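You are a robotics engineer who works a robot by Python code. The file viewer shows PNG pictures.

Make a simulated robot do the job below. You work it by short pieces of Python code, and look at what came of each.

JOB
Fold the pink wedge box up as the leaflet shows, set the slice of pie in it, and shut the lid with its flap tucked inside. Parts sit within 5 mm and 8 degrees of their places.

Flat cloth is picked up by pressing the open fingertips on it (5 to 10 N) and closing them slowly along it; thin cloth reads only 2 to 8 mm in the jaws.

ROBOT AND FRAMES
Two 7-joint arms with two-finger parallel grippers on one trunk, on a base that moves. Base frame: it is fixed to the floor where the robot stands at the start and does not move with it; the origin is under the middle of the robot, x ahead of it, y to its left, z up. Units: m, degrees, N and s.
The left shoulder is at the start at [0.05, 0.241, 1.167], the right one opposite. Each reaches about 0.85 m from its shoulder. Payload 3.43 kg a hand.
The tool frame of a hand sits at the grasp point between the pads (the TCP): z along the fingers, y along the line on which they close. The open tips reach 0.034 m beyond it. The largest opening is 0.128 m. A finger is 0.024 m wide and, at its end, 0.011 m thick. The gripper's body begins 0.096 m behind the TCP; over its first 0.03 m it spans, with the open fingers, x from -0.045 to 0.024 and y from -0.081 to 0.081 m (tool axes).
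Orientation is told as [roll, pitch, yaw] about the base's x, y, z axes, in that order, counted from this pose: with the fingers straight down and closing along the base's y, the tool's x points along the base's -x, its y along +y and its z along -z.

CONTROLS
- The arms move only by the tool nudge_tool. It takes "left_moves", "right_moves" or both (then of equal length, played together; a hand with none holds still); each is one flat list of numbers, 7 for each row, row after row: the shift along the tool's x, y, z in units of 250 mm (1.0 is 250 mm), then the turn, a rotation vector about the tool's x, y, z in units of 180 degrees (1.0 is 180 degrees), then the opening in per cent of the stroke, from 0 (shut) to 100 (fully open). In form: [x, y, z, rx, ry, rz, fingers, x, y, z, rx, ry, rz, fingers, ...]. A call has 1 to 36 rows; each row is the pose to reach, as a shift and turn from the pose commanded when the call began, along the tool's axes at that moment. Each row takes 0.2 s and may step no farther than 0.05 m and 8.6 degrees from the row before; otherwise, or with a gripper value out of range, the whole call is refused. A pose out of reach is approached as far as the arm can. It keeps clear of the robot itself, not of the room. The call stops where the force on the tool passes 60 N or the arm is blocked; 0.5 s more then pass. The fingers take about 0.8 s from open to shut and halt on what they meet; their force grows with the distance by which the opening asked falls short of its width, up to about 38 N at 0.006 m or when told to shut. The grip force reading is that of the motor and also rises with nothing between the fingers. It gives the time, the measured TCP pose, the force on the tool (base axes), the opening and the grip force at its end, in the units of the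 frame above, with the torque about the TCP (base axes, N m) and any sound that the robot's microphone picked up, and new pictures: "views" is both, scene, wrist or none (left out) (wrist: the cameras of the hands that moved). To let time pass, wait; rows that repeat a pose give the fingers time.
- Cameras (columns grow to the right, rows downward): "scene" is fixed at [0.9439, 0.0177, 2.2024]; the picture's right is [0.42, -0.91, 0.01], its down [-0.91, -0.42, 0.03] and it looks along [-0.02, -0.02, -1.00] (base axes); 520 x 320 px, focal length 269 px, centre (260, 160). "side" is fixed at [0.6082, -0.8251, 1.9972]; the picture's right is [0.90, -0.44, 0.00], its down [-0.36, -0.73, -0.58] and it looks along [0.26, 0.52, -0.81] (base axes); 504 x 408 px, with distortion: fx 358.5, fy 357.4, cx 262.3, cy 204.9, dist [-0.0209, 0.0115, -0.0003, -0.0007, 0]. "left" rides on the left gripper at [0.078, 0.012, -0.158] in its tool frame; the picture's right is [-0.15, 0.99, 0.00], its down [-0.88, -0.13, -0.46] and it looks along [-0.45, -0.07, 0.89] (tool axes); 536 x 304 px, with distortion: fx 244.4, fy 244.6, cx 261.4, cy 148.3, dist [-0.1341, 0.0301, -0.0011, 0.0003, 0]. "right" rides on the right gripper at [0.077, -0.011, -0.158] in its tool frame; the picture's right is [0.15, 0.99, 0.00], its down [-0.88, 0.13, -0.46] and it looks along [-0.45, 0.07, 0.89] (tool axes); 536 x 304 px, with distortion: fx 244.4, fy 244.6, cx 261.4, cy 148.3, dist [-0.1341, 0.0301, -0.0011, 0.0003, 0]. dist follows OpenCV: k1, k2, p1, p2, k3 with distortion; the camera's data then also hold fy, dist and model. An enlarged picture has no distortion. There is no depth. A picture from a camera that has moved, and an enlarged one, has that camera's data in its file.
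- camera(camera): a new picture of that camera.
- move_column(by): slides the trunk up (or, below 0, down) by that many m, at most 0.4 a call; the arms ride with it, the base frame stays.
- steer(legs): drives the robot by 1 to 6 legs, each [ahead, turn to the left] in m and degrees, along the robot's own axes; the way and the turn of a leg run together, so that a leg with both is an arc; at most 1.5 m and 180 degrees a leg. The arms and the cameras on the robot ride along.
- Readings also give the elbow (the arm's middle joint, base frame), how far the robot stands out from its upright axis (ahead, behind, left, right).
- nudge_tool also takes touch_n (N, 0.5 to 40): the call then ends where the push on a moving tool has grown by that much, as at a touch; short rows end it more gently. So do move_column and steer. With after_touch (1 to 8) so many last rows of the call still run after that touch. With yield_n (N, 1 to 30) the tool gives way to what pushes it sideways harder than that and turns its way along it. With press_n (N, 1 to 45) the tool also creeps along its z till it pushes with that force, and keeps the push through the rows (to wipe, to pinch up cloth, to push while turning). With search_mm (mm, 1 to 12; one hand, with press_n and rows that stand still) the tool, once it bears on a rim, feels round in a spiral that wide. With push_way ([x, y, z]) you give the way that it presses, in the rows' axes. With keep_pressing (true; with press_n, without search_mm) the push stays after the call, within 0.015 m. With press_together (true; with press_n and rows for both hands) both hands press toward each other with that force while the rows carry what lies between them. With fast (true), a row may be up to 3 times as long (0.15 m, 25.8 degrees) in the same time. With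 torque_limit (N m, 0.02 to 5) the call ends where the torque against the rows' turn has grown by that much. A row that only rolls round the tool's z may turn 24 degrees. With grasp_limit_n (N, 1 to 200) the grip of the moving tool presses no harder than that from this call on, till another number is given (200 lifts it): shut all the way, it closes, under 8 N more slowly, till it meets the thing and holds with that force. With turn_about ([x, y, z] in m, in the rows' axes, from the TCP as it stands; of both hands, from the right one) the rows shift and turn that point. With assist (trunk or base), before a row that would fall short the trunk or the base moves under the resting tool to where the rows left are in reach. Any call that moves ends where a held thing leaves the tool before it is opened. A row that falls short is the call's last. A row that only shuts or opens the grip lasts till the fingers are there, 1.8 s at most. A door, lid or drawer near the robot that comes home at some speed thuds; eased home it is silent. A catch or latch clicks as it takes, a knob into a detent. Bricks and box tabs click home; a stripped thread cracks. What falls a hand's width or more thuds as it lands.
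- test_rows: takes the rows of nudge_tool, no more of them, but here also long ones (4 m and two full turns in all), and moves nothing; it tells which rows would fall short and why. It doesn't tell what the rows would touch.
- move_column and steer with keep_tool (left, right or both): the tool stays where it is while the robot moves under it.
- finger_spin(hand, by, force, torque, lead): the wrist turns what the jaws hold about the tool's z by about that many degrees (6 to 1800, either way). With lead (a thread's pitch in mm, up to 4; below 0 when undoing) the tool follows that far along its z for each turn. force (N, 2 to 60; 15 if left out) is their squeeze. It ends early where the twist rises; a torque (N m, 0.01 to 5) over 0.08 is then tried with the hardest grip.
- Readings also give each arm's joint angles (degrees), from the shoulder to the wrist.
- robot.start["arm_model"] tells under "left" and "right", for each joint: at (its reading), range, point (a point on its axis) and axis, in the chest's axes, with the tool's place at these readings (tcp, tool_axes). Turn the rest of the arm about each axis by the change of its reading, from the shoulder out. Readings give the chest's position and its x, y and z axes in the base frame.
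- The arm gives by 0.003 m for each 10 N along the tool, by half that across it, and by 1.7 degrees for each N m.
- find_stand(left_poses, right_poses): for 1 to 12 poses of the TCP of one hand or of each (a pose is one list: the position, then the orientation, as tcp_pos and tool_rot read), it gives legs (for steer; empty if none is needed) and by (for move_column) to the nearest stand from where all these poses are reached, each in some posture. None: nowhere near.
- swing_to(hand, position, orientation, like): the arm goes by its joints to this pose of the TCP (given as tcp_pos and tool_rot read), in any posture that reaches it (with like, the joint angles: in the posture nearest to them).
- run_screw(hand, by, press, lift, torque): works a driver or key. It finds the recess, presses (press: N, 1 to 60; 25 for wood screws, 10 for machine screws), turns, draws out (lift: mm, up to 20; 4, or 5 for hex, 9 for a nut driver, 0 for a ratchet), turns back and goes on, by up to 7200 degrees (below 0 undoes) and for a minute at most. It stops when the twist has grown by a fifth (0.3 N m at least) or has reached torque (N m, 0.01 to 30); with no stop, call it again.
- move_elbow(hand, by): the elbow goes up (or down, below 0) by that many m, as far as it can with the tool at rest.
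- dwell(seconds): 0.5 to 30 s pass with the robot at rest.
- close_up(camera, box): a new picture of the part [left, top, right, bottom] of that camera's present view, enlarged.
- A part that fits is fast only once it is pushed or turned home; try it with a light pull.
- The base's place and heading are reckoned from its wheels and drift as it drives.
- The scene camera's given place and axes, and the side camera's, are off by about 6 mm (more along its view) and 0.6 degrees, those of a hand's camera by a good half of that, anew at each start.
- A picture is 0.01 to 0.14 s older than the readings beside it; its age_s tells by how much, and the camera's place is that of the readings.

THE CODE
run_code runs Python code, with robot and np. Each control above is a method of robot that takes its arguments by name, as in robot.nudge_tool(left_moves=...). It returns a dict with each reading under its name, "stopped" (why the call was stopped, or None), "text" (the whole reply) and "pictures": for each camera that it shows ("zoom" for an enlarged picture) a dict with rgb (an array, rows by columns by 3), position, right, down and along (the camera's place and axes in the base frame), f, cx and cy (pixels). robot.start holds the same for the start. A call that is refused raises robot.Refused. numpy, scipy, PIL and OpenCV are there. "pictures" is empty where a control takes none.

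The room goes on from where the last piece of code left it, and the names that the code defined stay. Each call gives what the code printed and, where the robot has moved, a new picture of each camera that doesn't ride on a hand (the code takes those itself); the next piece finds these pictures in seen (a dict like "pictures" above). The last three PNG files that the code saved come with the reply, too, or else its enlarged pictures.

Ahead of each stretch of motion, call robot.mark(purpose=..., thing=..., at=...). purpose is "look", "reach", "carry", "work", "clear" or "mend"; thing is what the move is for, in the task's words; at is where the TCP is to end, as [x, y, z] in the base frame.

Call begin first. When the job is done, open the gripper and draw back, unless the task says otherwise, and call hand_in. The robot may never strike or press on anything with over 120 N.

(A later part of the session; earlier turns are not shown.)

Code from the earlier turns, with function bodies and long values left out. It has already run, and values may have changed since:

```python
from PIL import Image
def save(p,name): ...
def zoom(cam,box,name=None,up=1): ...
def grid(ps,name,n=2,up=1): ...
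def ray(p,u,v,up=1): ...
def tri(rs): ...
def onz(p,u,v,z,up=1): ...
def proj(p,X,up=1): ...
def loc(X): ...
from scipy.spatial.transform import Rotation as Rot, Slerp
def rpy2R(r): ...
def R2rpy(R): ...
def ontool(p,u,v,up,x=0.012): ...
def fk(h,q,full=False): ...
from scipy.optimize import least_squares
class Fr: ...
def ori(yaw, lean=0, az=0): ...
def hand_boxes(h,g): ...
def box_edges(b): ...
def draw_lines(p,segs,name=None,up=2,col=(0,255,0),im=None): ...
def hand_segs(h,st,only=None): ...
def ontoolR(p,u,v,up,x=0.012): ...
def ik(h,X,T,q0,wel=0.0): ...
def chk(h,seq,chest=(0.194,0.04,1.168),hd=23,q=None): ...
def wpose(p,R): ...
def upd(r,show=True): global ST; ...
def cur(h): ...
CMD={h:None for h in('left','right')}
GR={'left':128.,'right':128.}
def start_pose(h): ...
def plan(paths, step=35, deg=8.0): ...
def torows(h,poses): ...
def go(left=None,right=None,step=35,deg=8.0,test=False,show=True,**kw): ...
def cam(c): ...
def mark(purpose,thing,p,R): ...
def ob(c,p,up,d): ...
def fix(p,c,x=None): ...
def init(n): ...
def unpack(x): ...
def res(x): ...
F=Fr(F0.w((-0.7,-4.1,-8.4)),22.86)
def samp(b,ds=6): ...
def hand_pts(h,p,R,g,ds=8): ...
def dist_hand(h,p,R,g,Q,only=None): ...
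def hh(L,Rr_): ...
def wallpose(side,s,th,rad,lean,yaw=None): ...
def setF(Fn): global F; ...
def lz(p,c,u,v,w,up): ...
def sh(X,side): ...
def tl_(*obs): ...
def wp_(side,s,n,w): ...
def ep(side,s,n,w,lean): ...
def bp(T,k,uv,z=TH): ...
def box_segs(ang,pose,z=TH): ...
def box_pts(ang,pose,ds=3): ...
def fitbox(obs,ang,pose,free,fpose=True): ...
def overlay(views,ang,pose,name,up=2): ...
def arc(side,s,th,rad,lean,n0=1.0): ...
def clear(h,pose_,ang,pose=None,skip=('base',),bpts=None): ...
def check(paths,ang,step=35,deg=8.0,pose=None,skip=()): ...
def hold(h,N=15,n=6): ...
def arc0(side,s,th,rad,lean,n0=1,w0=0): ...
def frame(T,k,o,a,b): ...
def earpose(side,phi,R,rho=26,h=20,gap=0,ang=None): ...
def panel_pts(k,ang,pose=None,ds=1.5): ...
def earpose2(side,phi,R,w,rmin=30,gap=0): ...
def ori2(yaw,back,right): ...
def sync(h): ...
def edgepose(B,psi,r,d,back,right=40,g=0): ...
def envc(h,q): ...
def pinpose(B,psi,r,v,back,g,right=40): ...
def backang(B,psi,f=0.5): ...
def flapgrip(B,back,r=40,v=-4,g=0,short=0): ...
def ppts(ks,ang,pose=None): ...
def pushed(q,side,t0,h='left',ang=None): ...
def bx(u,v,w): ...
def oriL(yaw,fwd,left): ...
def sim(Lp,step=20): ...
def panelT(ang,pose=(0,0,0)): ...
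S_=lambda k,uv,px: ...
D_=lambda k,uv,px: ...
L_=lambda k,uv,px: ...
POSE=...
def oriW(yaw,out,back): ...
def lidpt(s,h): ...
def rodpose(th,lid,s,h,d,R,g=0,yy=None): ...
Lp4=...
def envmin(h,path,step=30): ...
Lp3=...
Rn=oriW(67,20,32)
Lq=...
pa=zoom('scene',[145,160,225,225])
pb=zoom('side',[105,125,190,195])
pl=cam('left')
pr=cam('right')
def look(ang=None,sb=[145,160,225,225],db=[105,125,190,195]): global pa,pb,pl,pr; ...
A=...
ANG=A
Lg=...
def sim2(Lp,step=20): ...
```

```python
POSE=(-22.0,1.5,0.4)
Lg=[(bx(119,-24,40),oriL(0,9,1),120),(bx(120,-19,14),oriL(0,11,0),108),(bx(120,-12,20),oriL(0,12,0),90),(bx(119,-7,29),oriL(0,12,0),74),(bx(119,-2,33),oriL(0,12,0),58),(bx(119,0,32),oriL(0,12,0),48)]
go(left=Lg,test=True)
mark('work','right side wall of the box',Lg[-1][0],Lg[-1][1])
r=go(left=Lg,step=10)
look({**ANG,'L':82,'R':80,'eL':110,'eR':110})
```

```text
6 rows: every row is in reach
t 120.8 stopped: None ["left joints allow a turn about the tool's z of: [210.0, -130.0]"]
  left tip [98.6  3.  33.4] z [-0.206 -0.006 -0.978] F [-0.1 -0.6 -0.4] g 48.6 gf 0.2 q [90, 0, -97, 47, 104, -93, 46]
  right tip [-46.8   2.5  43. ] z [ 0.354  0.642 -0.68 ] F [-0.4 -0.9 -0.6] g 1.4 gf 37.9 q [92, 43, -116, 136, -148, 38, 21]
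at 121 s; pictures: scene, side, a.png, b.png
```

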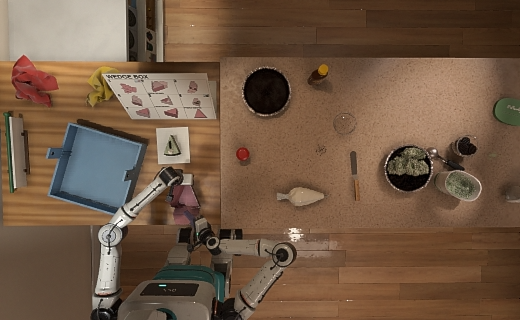

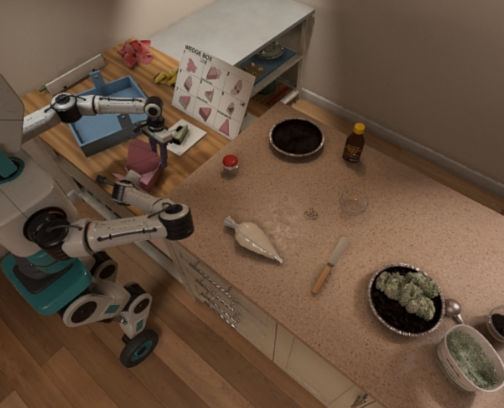

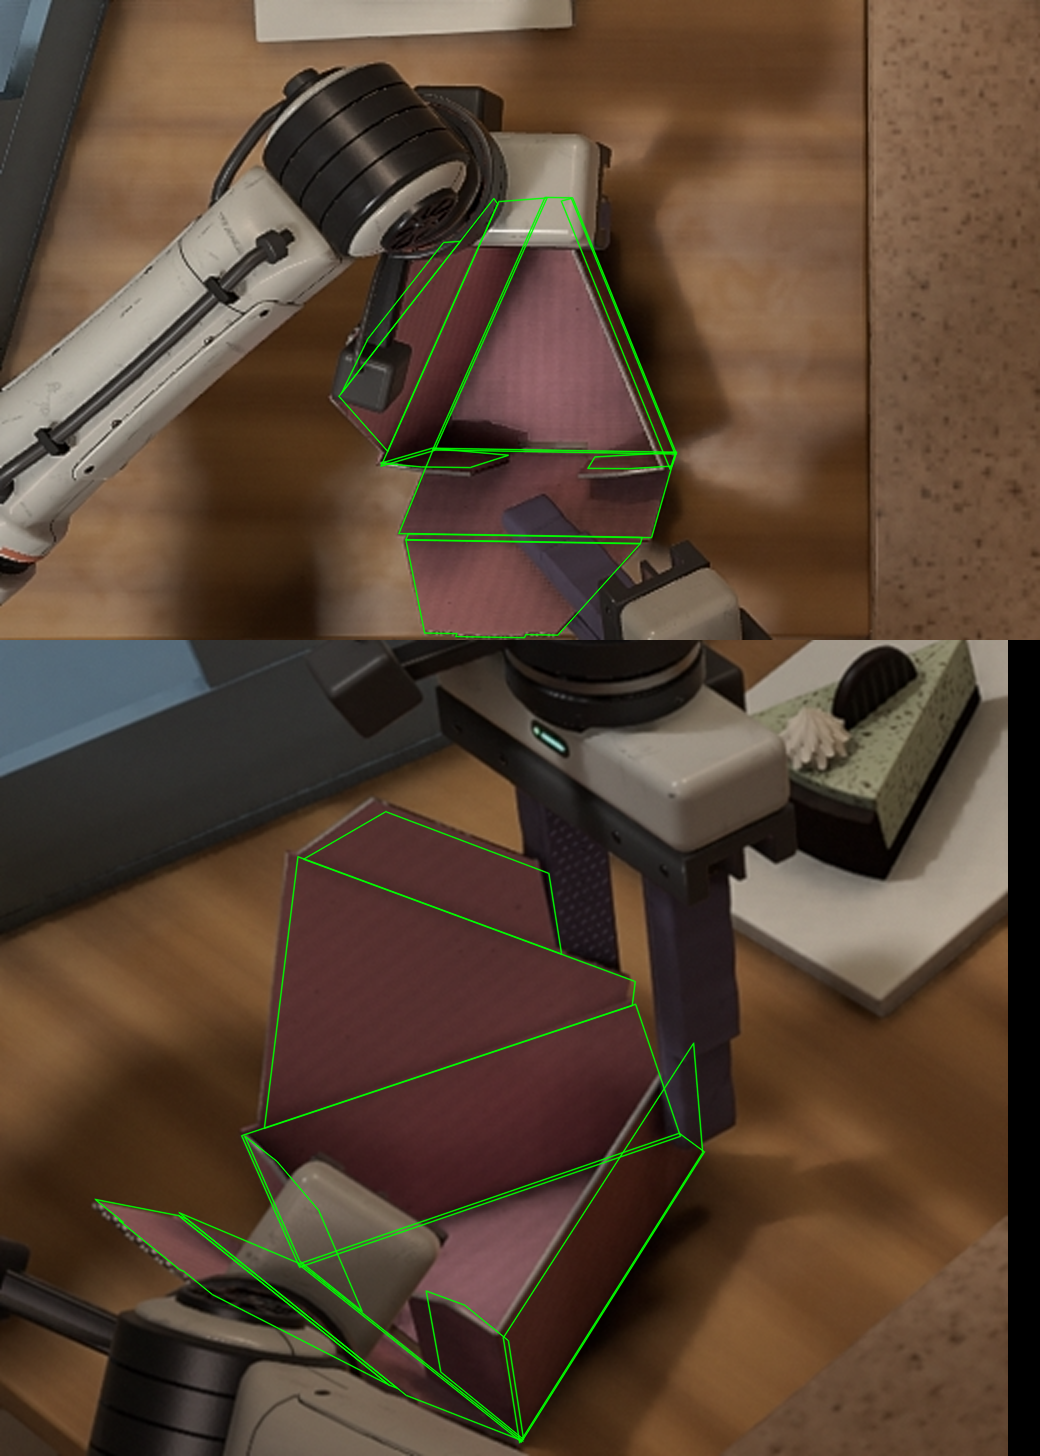

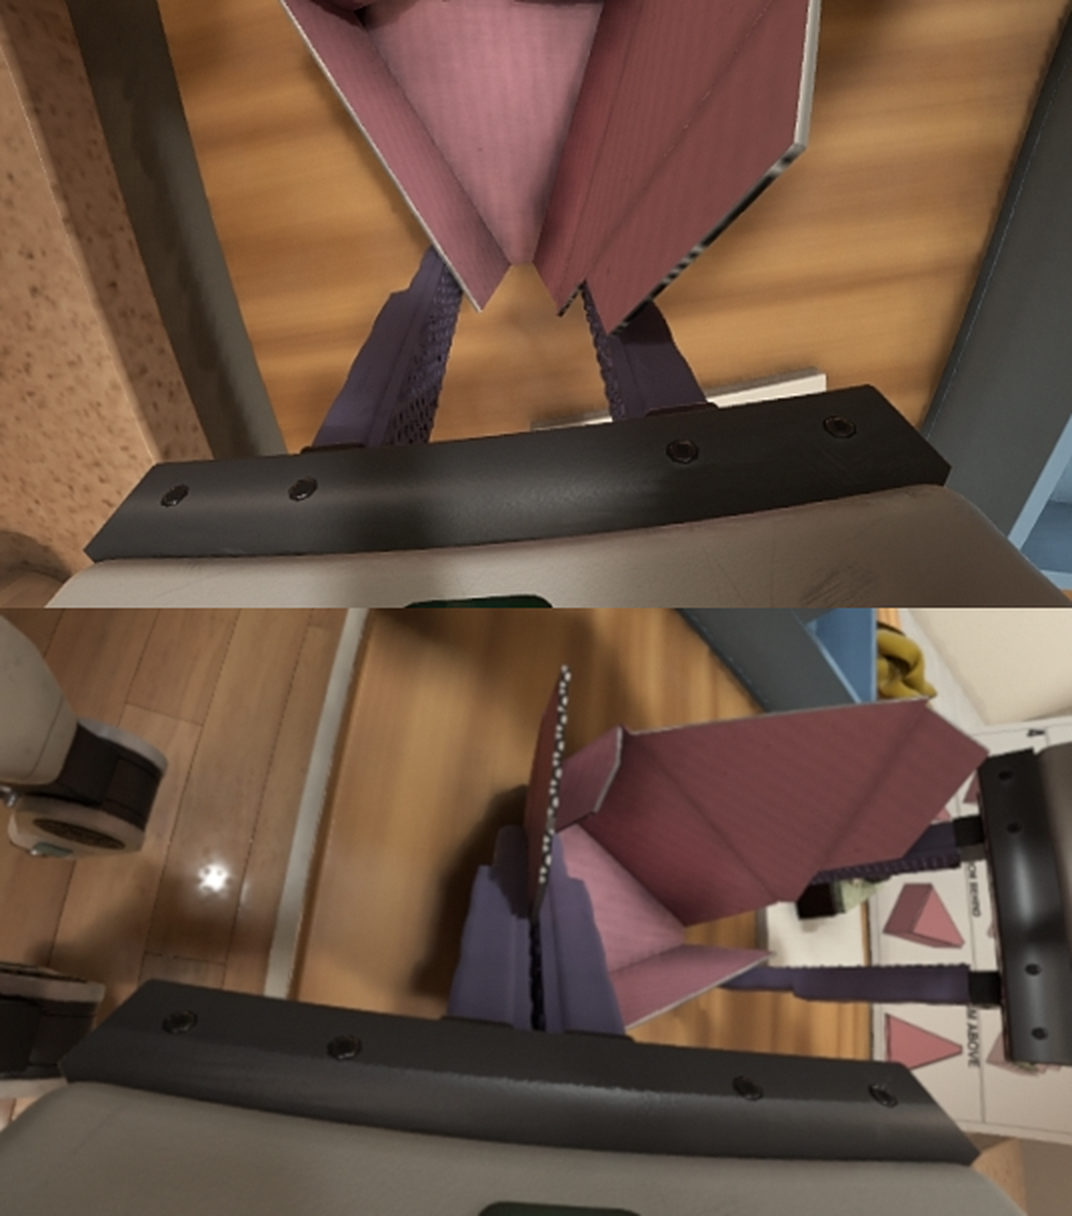

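```python
A,P_=fitbox([(pl,'left',2,'R',(154.4,-64.7),np.array([482,309])),(pl,'left',2,'base',(130,7),np.array([534,263])),(pl,'left',2,'base',(130,-7),np.array([509,264])),(pl,'left',2,'flap',(146.2,192.1),np.array([797,147])),(pl,'left',2,'flap',(168.9,134.4),np.array([609,332])),(pb,'side',2,'lid',(113,195),np.array([290,853-640])),(pa,'scene',2,'lid',(113,195),np.array([333,399])),(pb,'side',2,'base',(130,7),np.array([679,1133-640])),(pb,'side',2,'R',(24.4,-119.7),np.array([499,1331-640])),(pa,'scene',2,'R',(24.4,-119.7),np.array([661,468])),(pb,'side',2,'base',(0,-62),np.array([520,1439-640])),(pb,'side',2,'flap',(146.2,192.1),np.array([378,799-640])),(pb,'side',2,'L',(154.2,64.2),np.array([631,1001-640])),(pr,'right',2,'L',(154.2,64.2),np.array([781,900-608])),(pr,'right',2,'R',(154.4,-64.7),np.array([767,955-608]))],ANG,POSE,['L','R','lid','flap'],True)
ANG={**A,'eL':108,'eR':108}
pR0,RR0=start_pose('right'); H=bx(0,0,1.5)
def rotB(d):
    Q=Rot.from_euler('y',d,degrees=True).as_matrix(); return (H+Q@(pR0-H),Q@RR0,0)
Ll=[(bx(119,0,22),oriL(0,12,0),46),(bx(119,0,12),oriL(0,12,0),44),(bx(119,0,4),oriL(0,12,0),42),(bx(119,0,0.3),oriL(0,12,0),42)]
Rl=[rotB(d) for d in (7,14,20,25)]
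print([q[0].round(1) for q in Rl])
a2={**ANG,'L':85,'R':85}
for q,qr in zip(Ll,Rl): print(dist_hand('left',q[0],q[1],q[2],ppts(['lid','flap'],a2),only=lambda k:k[:3] not in('tip','fin')),hh(q,qr),dist_hand('right',qr[0],qr[1],2,ppts(['R','eR','eL'],a2)))
go(left=Ll,right=Rl,test=True)
```

```text
{'R': 82.0, 'L': 79.0, 'eL': 95.0, 'eR': 82.5, 'B': 60.4, 'strip': 0.0, 'in': 0.0, 'lid': 3.6, 'flap': 11.4, 'pitch': 1.1} [-23.1  -0.9   1.4] res 5.1
[array([-42.6,   3.5,  45.6]), array([-37. ,   3.5,  47.8]), array([-32.1,   3.5,  49.1]), array([-27.9,   3.5,  49.8])]
(14.2, 'body') (85.2, 'body', 'cam') (12.5, 'tipp')
(7.6, 'body') (70.6, 'body', 'cam') (7.2, 'tipp')
(2.5, 'body') (63.6, 'body', 'cam') (5.5, 'tipp')
(0.3, 'body') (62.6, 'body', 'cam') (5.3, 'tipp')
4 rows: every row is in reach
at 121 s; pictures: scene, side
```

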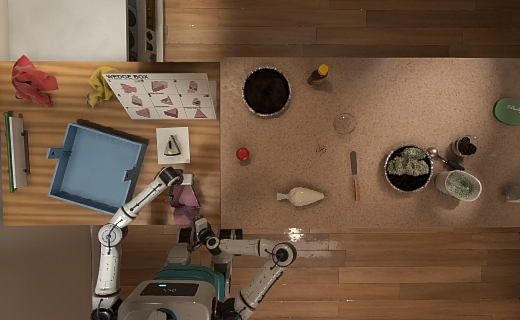

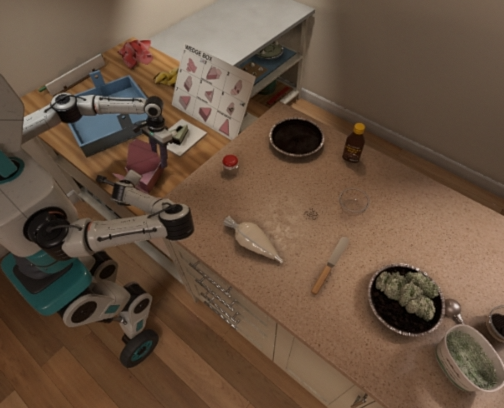

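```python
Rn=oriL(0,12.5,0)
Ll=[(bx(120.5,-0.5,22),Rn,45),(bx(121.5,-0.5,12),Rn,42),(bx(122,-0.5,4),Rn,39),(bx(122,-0.5,0.0),Rn,39)]
mark('work','back wall of the box',Rl[-1][0],Rl[-1][1])
r=go(left=Ll,right=Rl,step=7,deg=4)
look({**ANG,'L':84,'R':84,'eL':113,'eR':113,'B':87})
```

```text
t 122.8 stopped: None ["left joints allow a turn about the tool's z of: [210.0, -130.0]", "right joints allow a turn about the tool's z of: [270.0, -150.0]"]
  left tip [101.    1.3   0.2] z [-0.218 -0.002 -0.976] F [-0.4  0.1  0. ] g 37.8 gf 0.6 q [87, -2, -98, 41, 102, -92, 43]
  right tip [-29.3   4.1  50.1] z [ 0.035  0.641 -0.767] F [ 1.2 -0.6  0.8] g 1.4 gf 37.8 q [103, 38, -118, 116, -75, 29, -25]
at 123 s; pictures: scene, side, a.png, b.png
```

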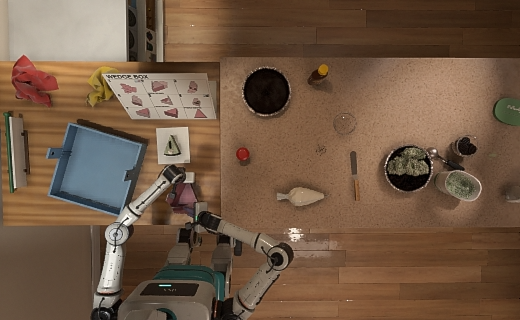

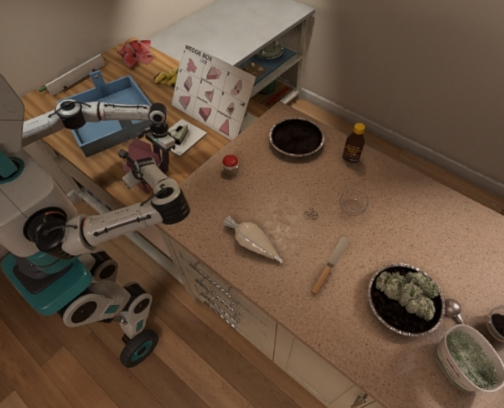

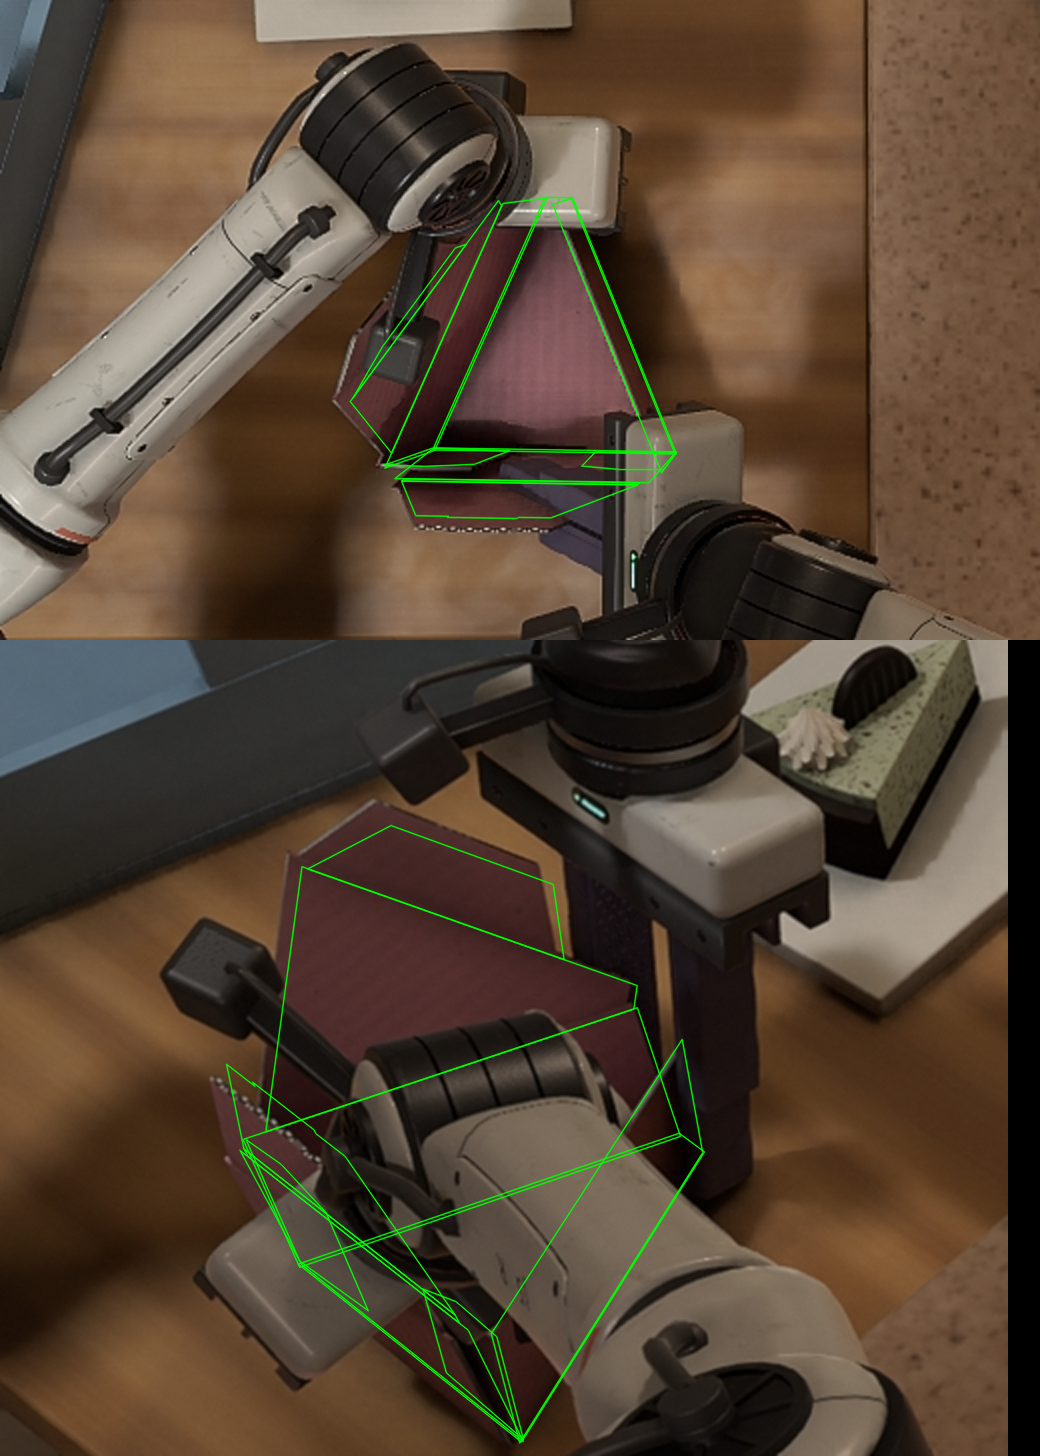

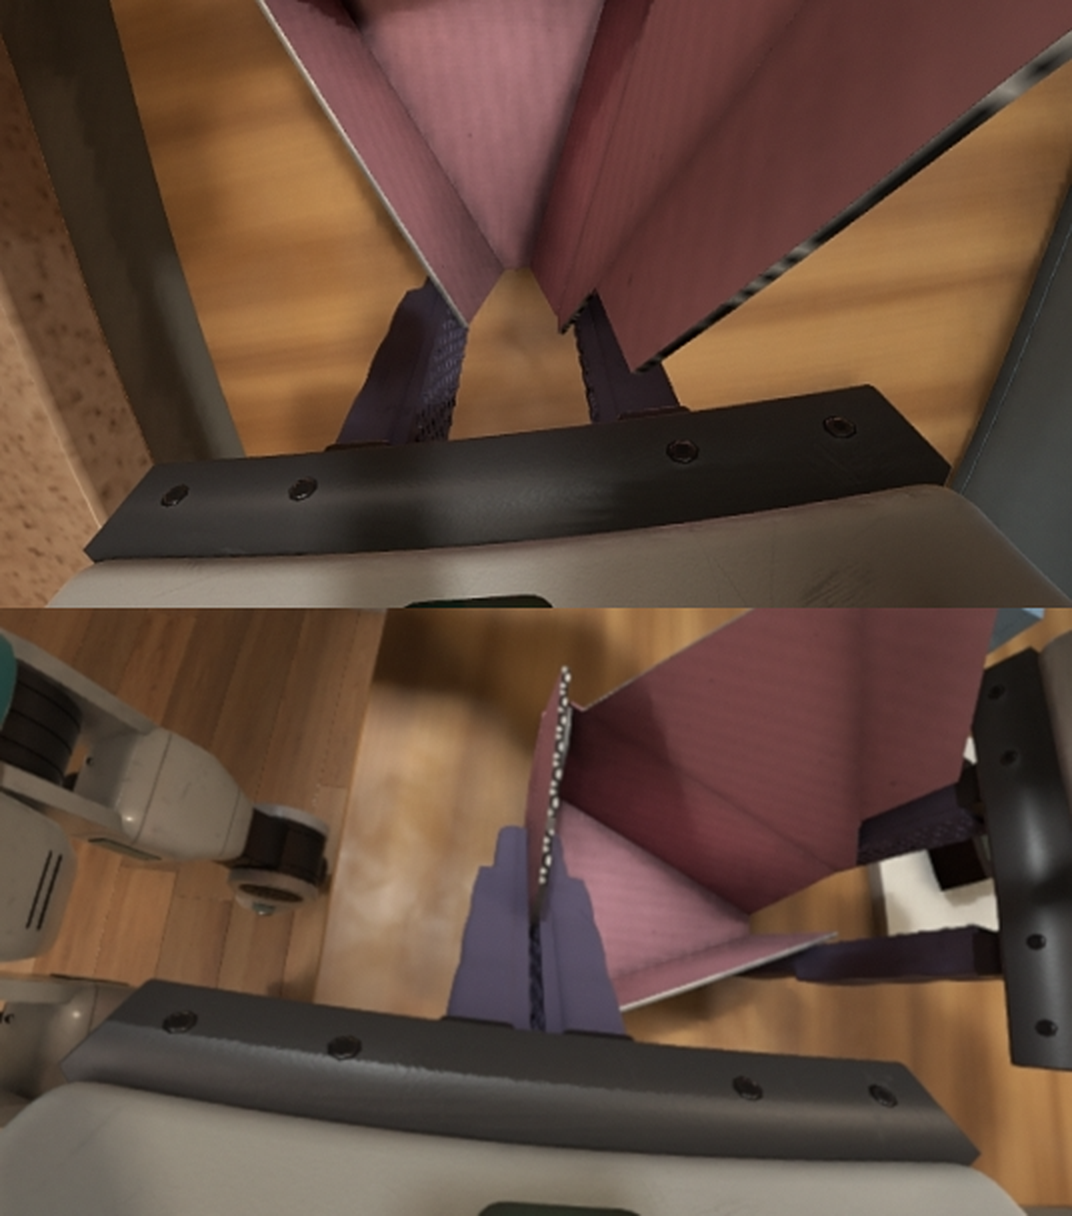

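```python
mark('work','nose of the box',*cur('left'))
r=go(left=[(None,None,27)],grasp_limit_n=5)
ANG.update(L=85,R=85,eL=113,eR=113,B=85,lid=2,flap=2)
look(ANG)
```

```text
t 124.1 stopped: None ["left joints allow a turn about the tool's z of: [210.0, -130.0]"]
  left tip [100.7   1.4   0.3] z [-0.216 -0.001 -0.976] F [-1.4  0.5  0.3] g 27.3 gf 5.2 q [87, -2, -98, 42, 102, -92, 44]
  right tip [-29.4   4.2  49.9] z [ 0.039  0.642 -0.766] F [ 0.4 -1.4 -0.7] g 1.4 gf 37.9 q [103, 38, -119, 116, -75, 28, -25]
at 124 s; pictures: scene, side, a.png, b.png
```

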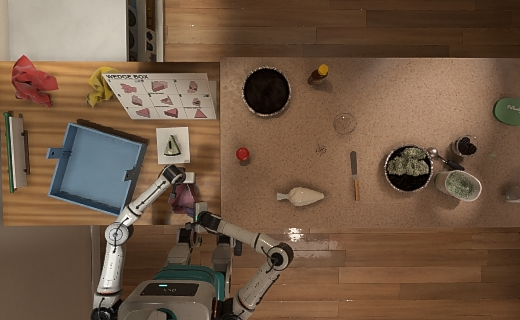

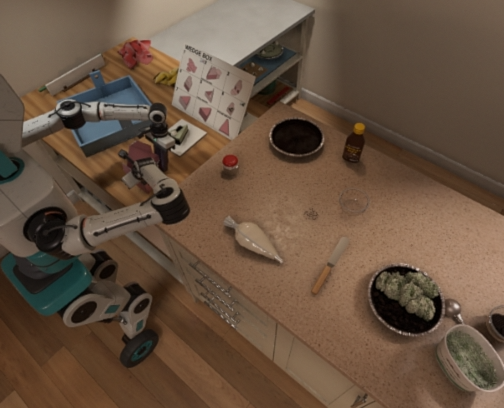

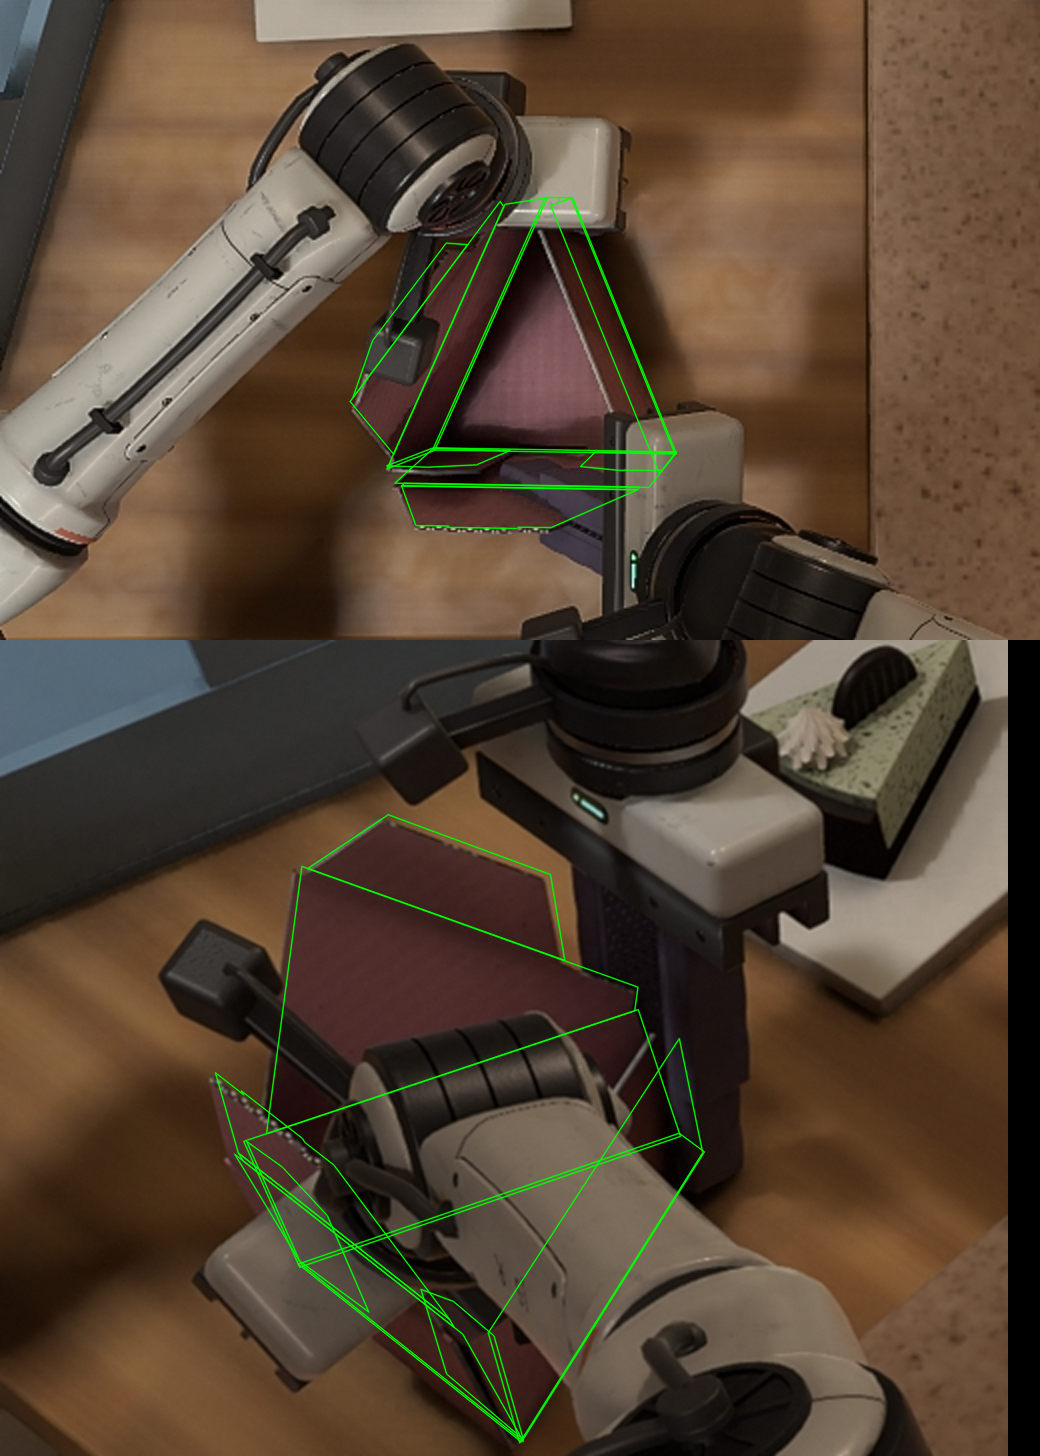

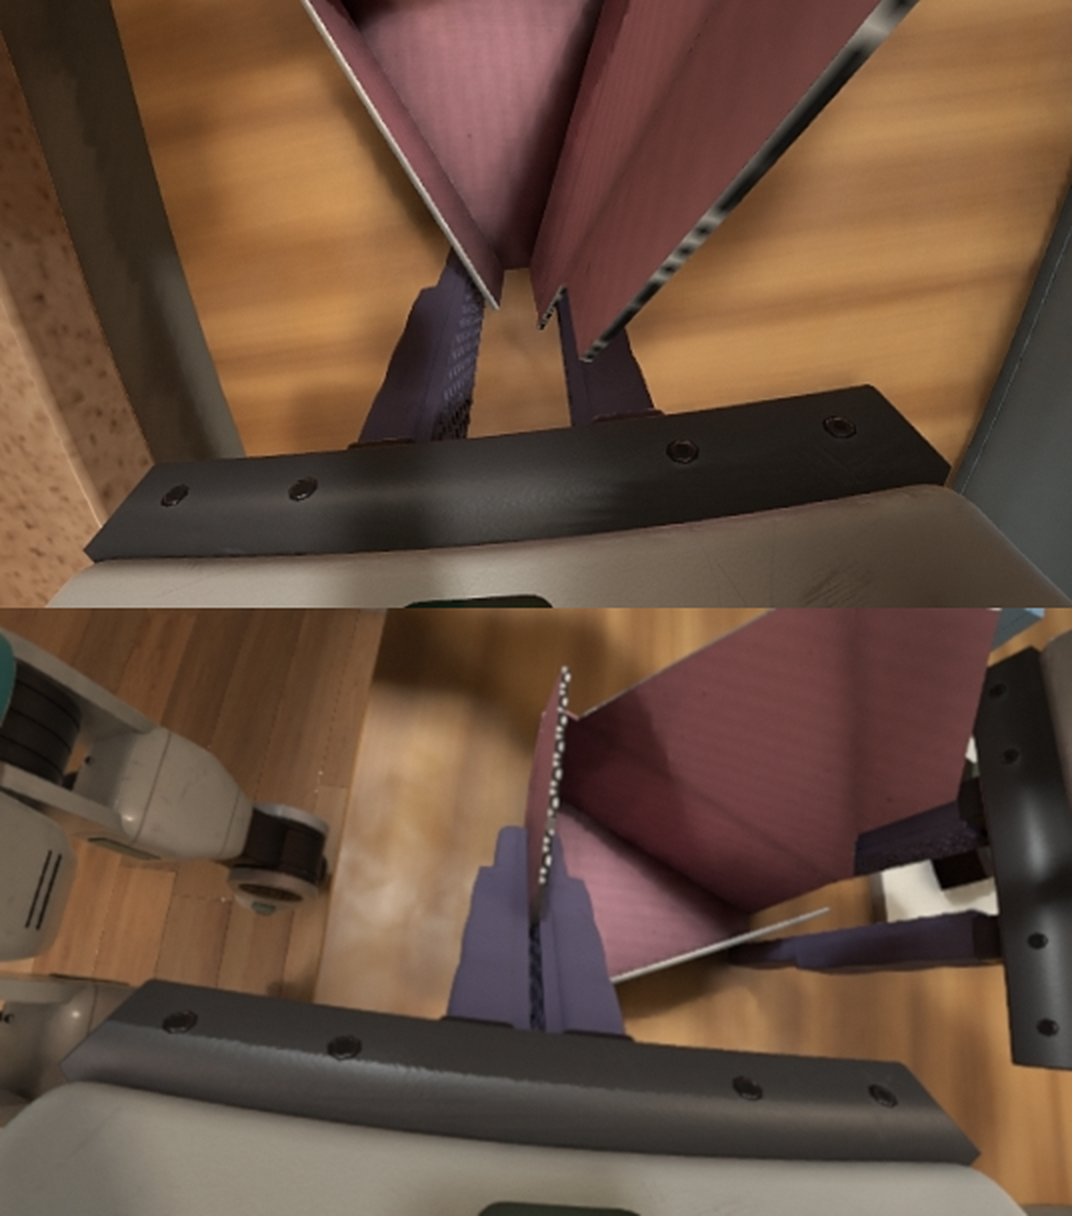

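```python
ANG.update(L=86,R=92,B=84.5)
def fpin(B,psi,r,v,back,g,finger,right=40):
    # finger -1 rear, +1 front; r: place of the finger's inner corner on the flap (from the strip's far crease)
    T=panelT(backang(B,psi),POSE); k='in' if r>=0 else 'B'
    X=bp(T,k,(-68.6-r,v),0); N=-T[k][0][:,2]; R=ori2(-90,back,right)
    ci=R@np.array([-12,finger*g/2,-2.5]); co=R@np.array([-12,finger*(g/2+10),-2.5])
    return (X-ci+N*max(0,(ci-co)@N),R,g)
S1=[(None,None,16),fpin(78,0,-10,-9,10,28,-1),fpin(78,4,8,-11,16,40,-1),fpin(78,14,24,-13,22,50,-1),fpin(80,35,24,-13,26,50,-1),fpin(81,58,24,-13,29,50,-1),fpin(81,80,24,-13,30,50,-1)]
for q,(B_,ps) in zip(S1[1:],[(78,0),(78,4),(78,14),(80,35),(81,58),(81,80)]):
    a=backang(B_,ps); print(q[0].round(1),clear('right',q,a),dist_hand('right',q[0],q[1],q[2],ppts(['in'],a),only=lambda k:k[-1]=='p'),hh((*cur('left'),27),q))
print(envmin('right',S1)); go(right=S1,step=10,deg=4,test=True)
```

```text
[-21.    3.2  69. ] [(0.1, 'finm', 'in'), (0.6, 'tipm', 'strip'), (0.7, 'tipm', 'B')] (28.1, 'tipp') (54.5, 'body', 'cam')
[-18.9   1.2  89.8] [(0.9, 'tipm', 'in'), (6.1, 'tipm', 'strip'), (10.5, 'tipm', 'B')] (31.1, 'finp') (60.0, 'body', 'cam')
[-12.8  -0.8 109.7] [(0.6, 'tipm', 'in'), (20.2, 'tipm', 'strip'), (24.4, 'tipm', 'B')] (32.4, 'tipp') (47.9, 'finp', 'cam')
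[ -1.4  -0.7 109.4] [(0.1, 'tipm', 'in'), (15.7, 'tipm', 'strip'), (20.1, 'tipm', 'B')] (17.3, 'tipp') (43.1, 'finp', 'cam')
[  7.8  -0.6 104.4] [(-0.1, 'tipm', 'in'), (13.4, 'tipm', 'strip'), (17.5, 'tipm', 'B')] (9.3, 'tipp') (43.3, 'finp', 'cam')
[12.4 -0.6 98.5] [(-0.1, 'tipm', 'in'), (13.6, 'tipm', 'strip'), (17.5, 'tipm', 'B')] (13.3, 'tipp') (46.3, 'finp', 'cam')
{'counter': (72.7, 'blk'), 'table': (54.5, 'tipm'), 'tray': (258.3, 'tipp'), 'pie': (178.7, 'tipp')}
15 rows: every row is in reach
at 124 s; pictures: scene, side
```

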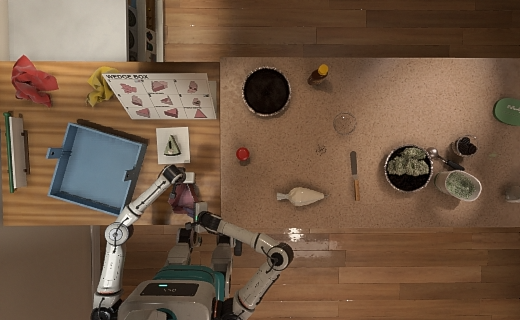

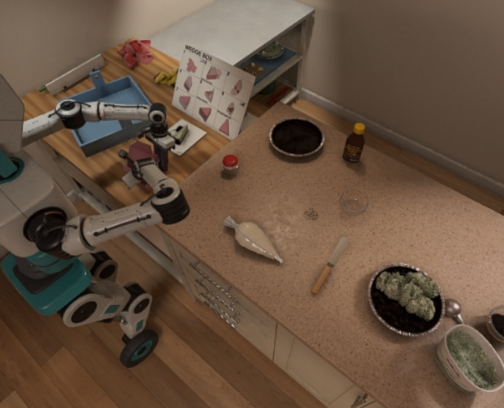

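```python
mark('work','inner flap of the back wall',S1[-1][0],S1[-1][1])
r=go(right=S1,step=10,deg=4,grasp_limit_n=200)
look(backang(81,80))
```

```text
t 126.5 stopped: stopped in row 9 (left hand): the held thing left the tool; the commanded pose is now the measured one ["right joints allow a turn about the tool's z of: [180.0, -240.0]", 'stopped in row 9 (left hand): the held thing left the tool; the commanded pose is now the measured one']
  left tip [101.7   0.3   0.8] z [-0.218 -0.003 -0.976] F [1.3 0.4 2.6] g 27.0 gf 3.4 q [87, -2, -98, 41, 102, -92, 43]
  right tip [-16.7   2.1  99.1] z [ 0.239  0.642 -0.728] F [-0.8 -0.5  0.1] g 47.2 gf 0.1 q [113, 40, -121, 127, -103, 26, -2]
at 127 s; pictures: scene, side, a.png, b.png
```

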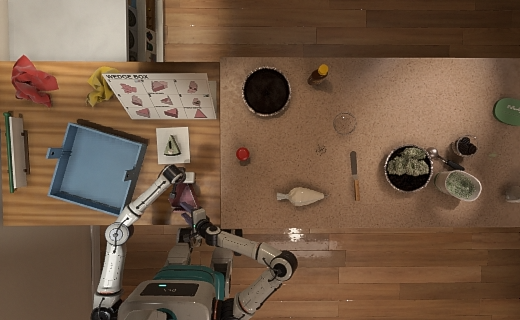

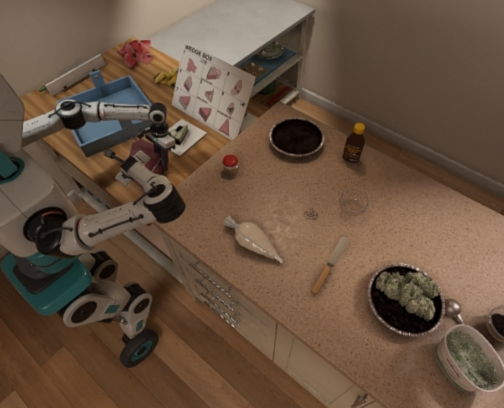

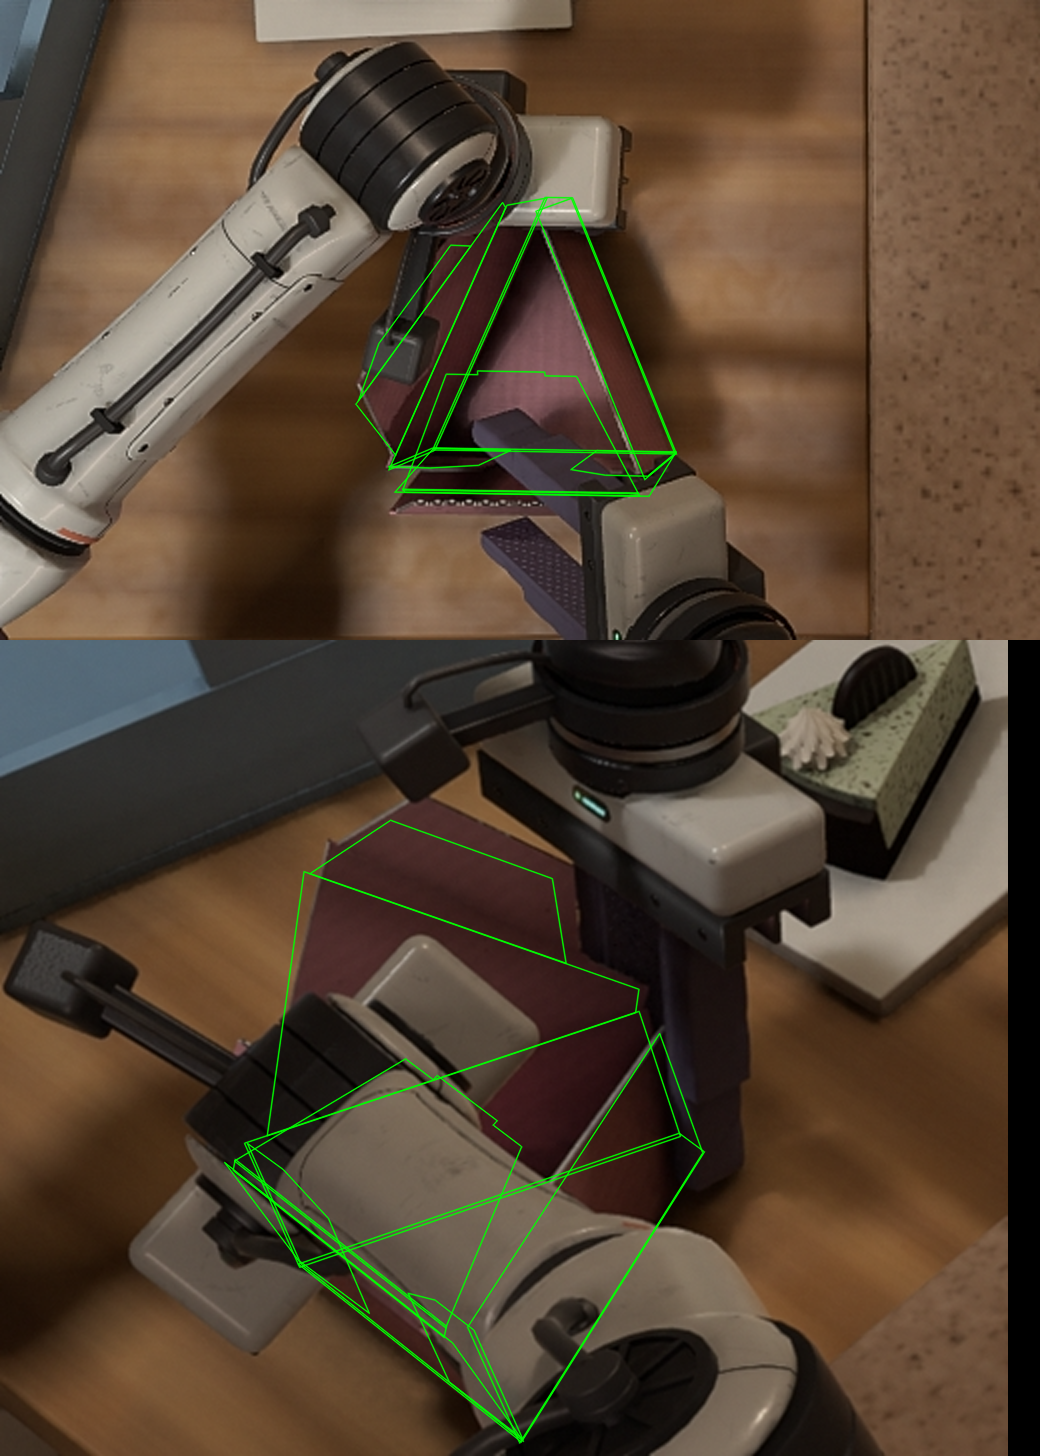

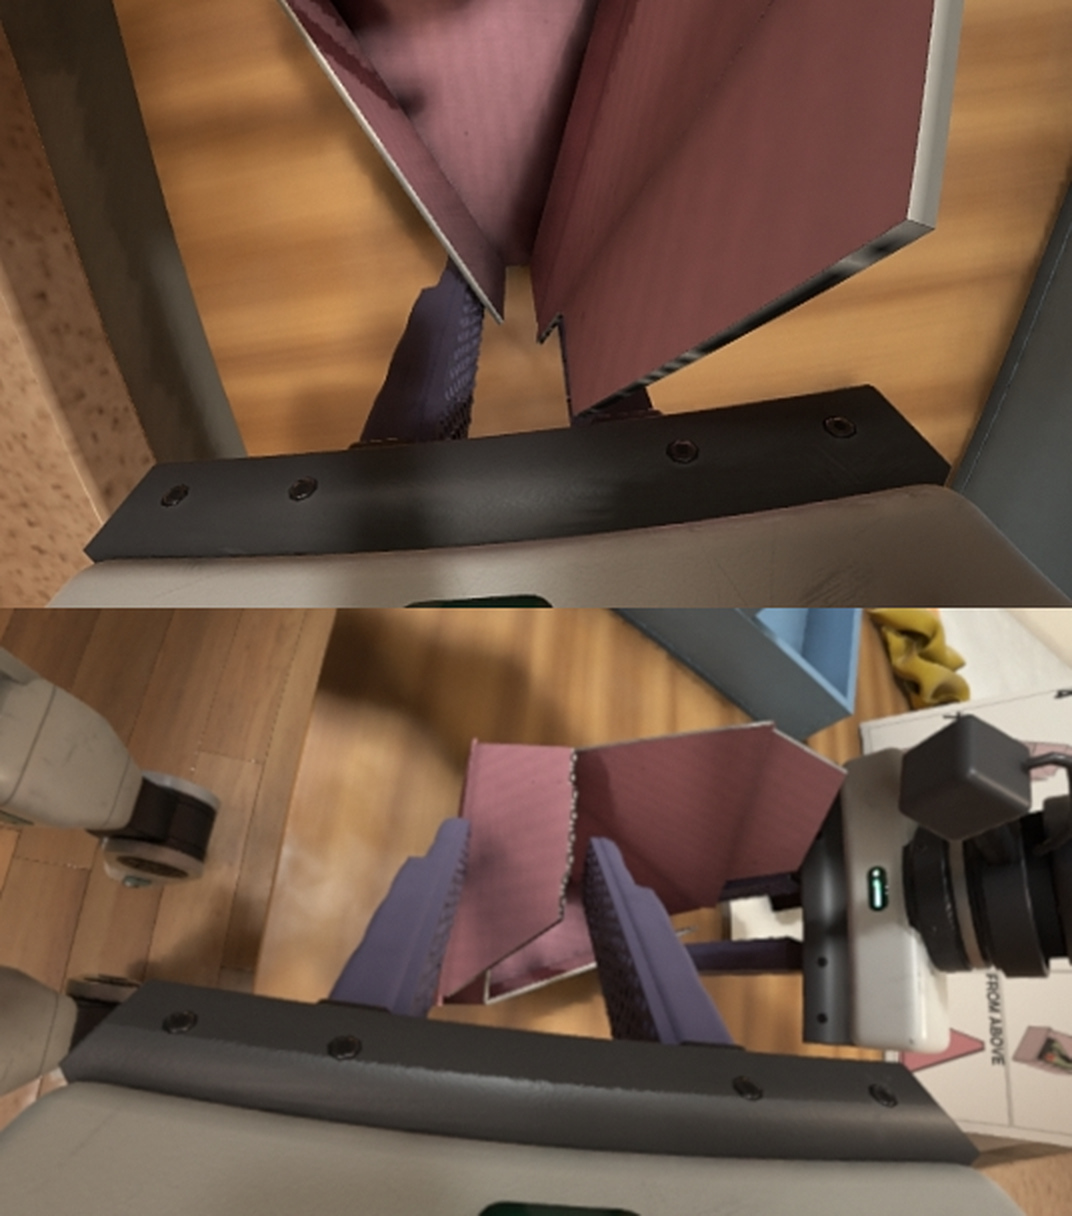

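```python
def fit2(obs,ang,pose,free,fpose=False):
    def un(x):
        a={**ang,**dict(zip(free,x))}
        if 'psi' in a: a['strip']=a['psi']/2; a['in']=a['psi']/2
        return a,(tuple(x[len(free):]) if fpose else pose)
    def f(x):
        T=panelT(*un(x)); return np.concatenate([(proj(fix(p,c),F.w(bp(T,k,uv,1)),up)-np.array(px))/(p['f']*up)*300 for p,c,up,k,uv,px in obs])
    s=least_squares(f,[ang.get(k,0) for k in free]+(list(pose) if fpose else [])); A,Pp=un(s.x)
    print({k:round(float(v),1) for k,v in A.items()},np.round(Pp,1),'res',np.abs(s.fun).reshape(-1,2).max(1).round(1)); A.pop('psi',None); return A,Pp
obs=[(pb,'side',2,'lid',(113,195),(328,840-640)),(pa,'scene',2,'lid',(113,195),(357,388)),(pa,'scene',2,'B',(-64.2,61.6),(390,513)),(pa,'scene',2,'in',(-132,31),(416,503)),
(pr,'right',2,'B',(-64.2,61.6),(474,740-608)),(pr,'right',2,'in',(-132,31),(574,749-608)),(pr,'right',2,'in',(-132,-31),(563,919-608)),(pr,'right',2,'R',(24.4,-119.7),(488,1002-608)),(pr,'right',2,'flap',(146.2,192.1),(845,769-608)),(pr,'right',2,'lid',(113,195),(771,723-608)),(pl,'left',2,'flap',(146.2,192.1),(920,223)),(pl,'left',2,'R',(154.4,-64.7),(501,322)),(pa,'scene',2,'R',(24.4,-119.7),(637,473))]
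A,P_=fit2(obs,{**ANG,'psi':30},POSE,['pitch','B','psi','R','lid','flap'])
A2,P2=fit2(obs,{**ANG,'psi':30},POSE,['pitch','B','psi','R','lid','flap'],True)
overlay([(pa,'scene'),(pb,'side')],A,POSE,'a.png',2); overlay([(pl,'left'),(pr,'right')],A,POSE,'b.png',2)
p,R=cur('right'); c=p+R@[-12,-47.2/2,-2.5]; T=panelT(A,POSE); print(c,T['in'][0].T@(c-T['in'][1]),GR,CMD)
```

```text
{'R': 92.0, 'L': 86.0, 'eL': 113.0, 'eR': 113.0, 'B': 67.0, 'strip': 19.9, 'in': 19.9, 'lid': 4.7, 'flap': -2.9, 'pitch': 5.4, 'psi': 39.8} [-22.    1.5   0.4] res [0.4 0.8 0.4 0.7 3.4 1.9 3.  1.8 1.1 1.7 1.  3.  0.5]
{'R': 93.5, 'L': 86.0, 'eL': 113.0, 'eR': 113.0, 'B': 69.2, 'strip': 17.2, 'in': 17.2, 'lid': 3.5, 'flap': -2.4, 'pitch': 5.5, 'psi': 34.4} [-22.7  -1.    0.8] res [0.4 0.8 0.5 0.3 0.5 0.7 0.9 0.5 1.  1.7 0.4 0.6 0.8]
[-37.2723  -8.6956  86.2733] [-76.6763 -10.0887   0.992 ] {'left': 27.0, 'right': 50.0} {'left': (array([100.0005,   1.8517,   0.    ]), array([[-0.9763,  0.    , -0.2164],
       [ 0.    ,  1.    ,  0.    ],
       [ 0.2164,  0.    , -0.9763]])), 'right': None}
at 127 s; pictures: a.png, b.png
```

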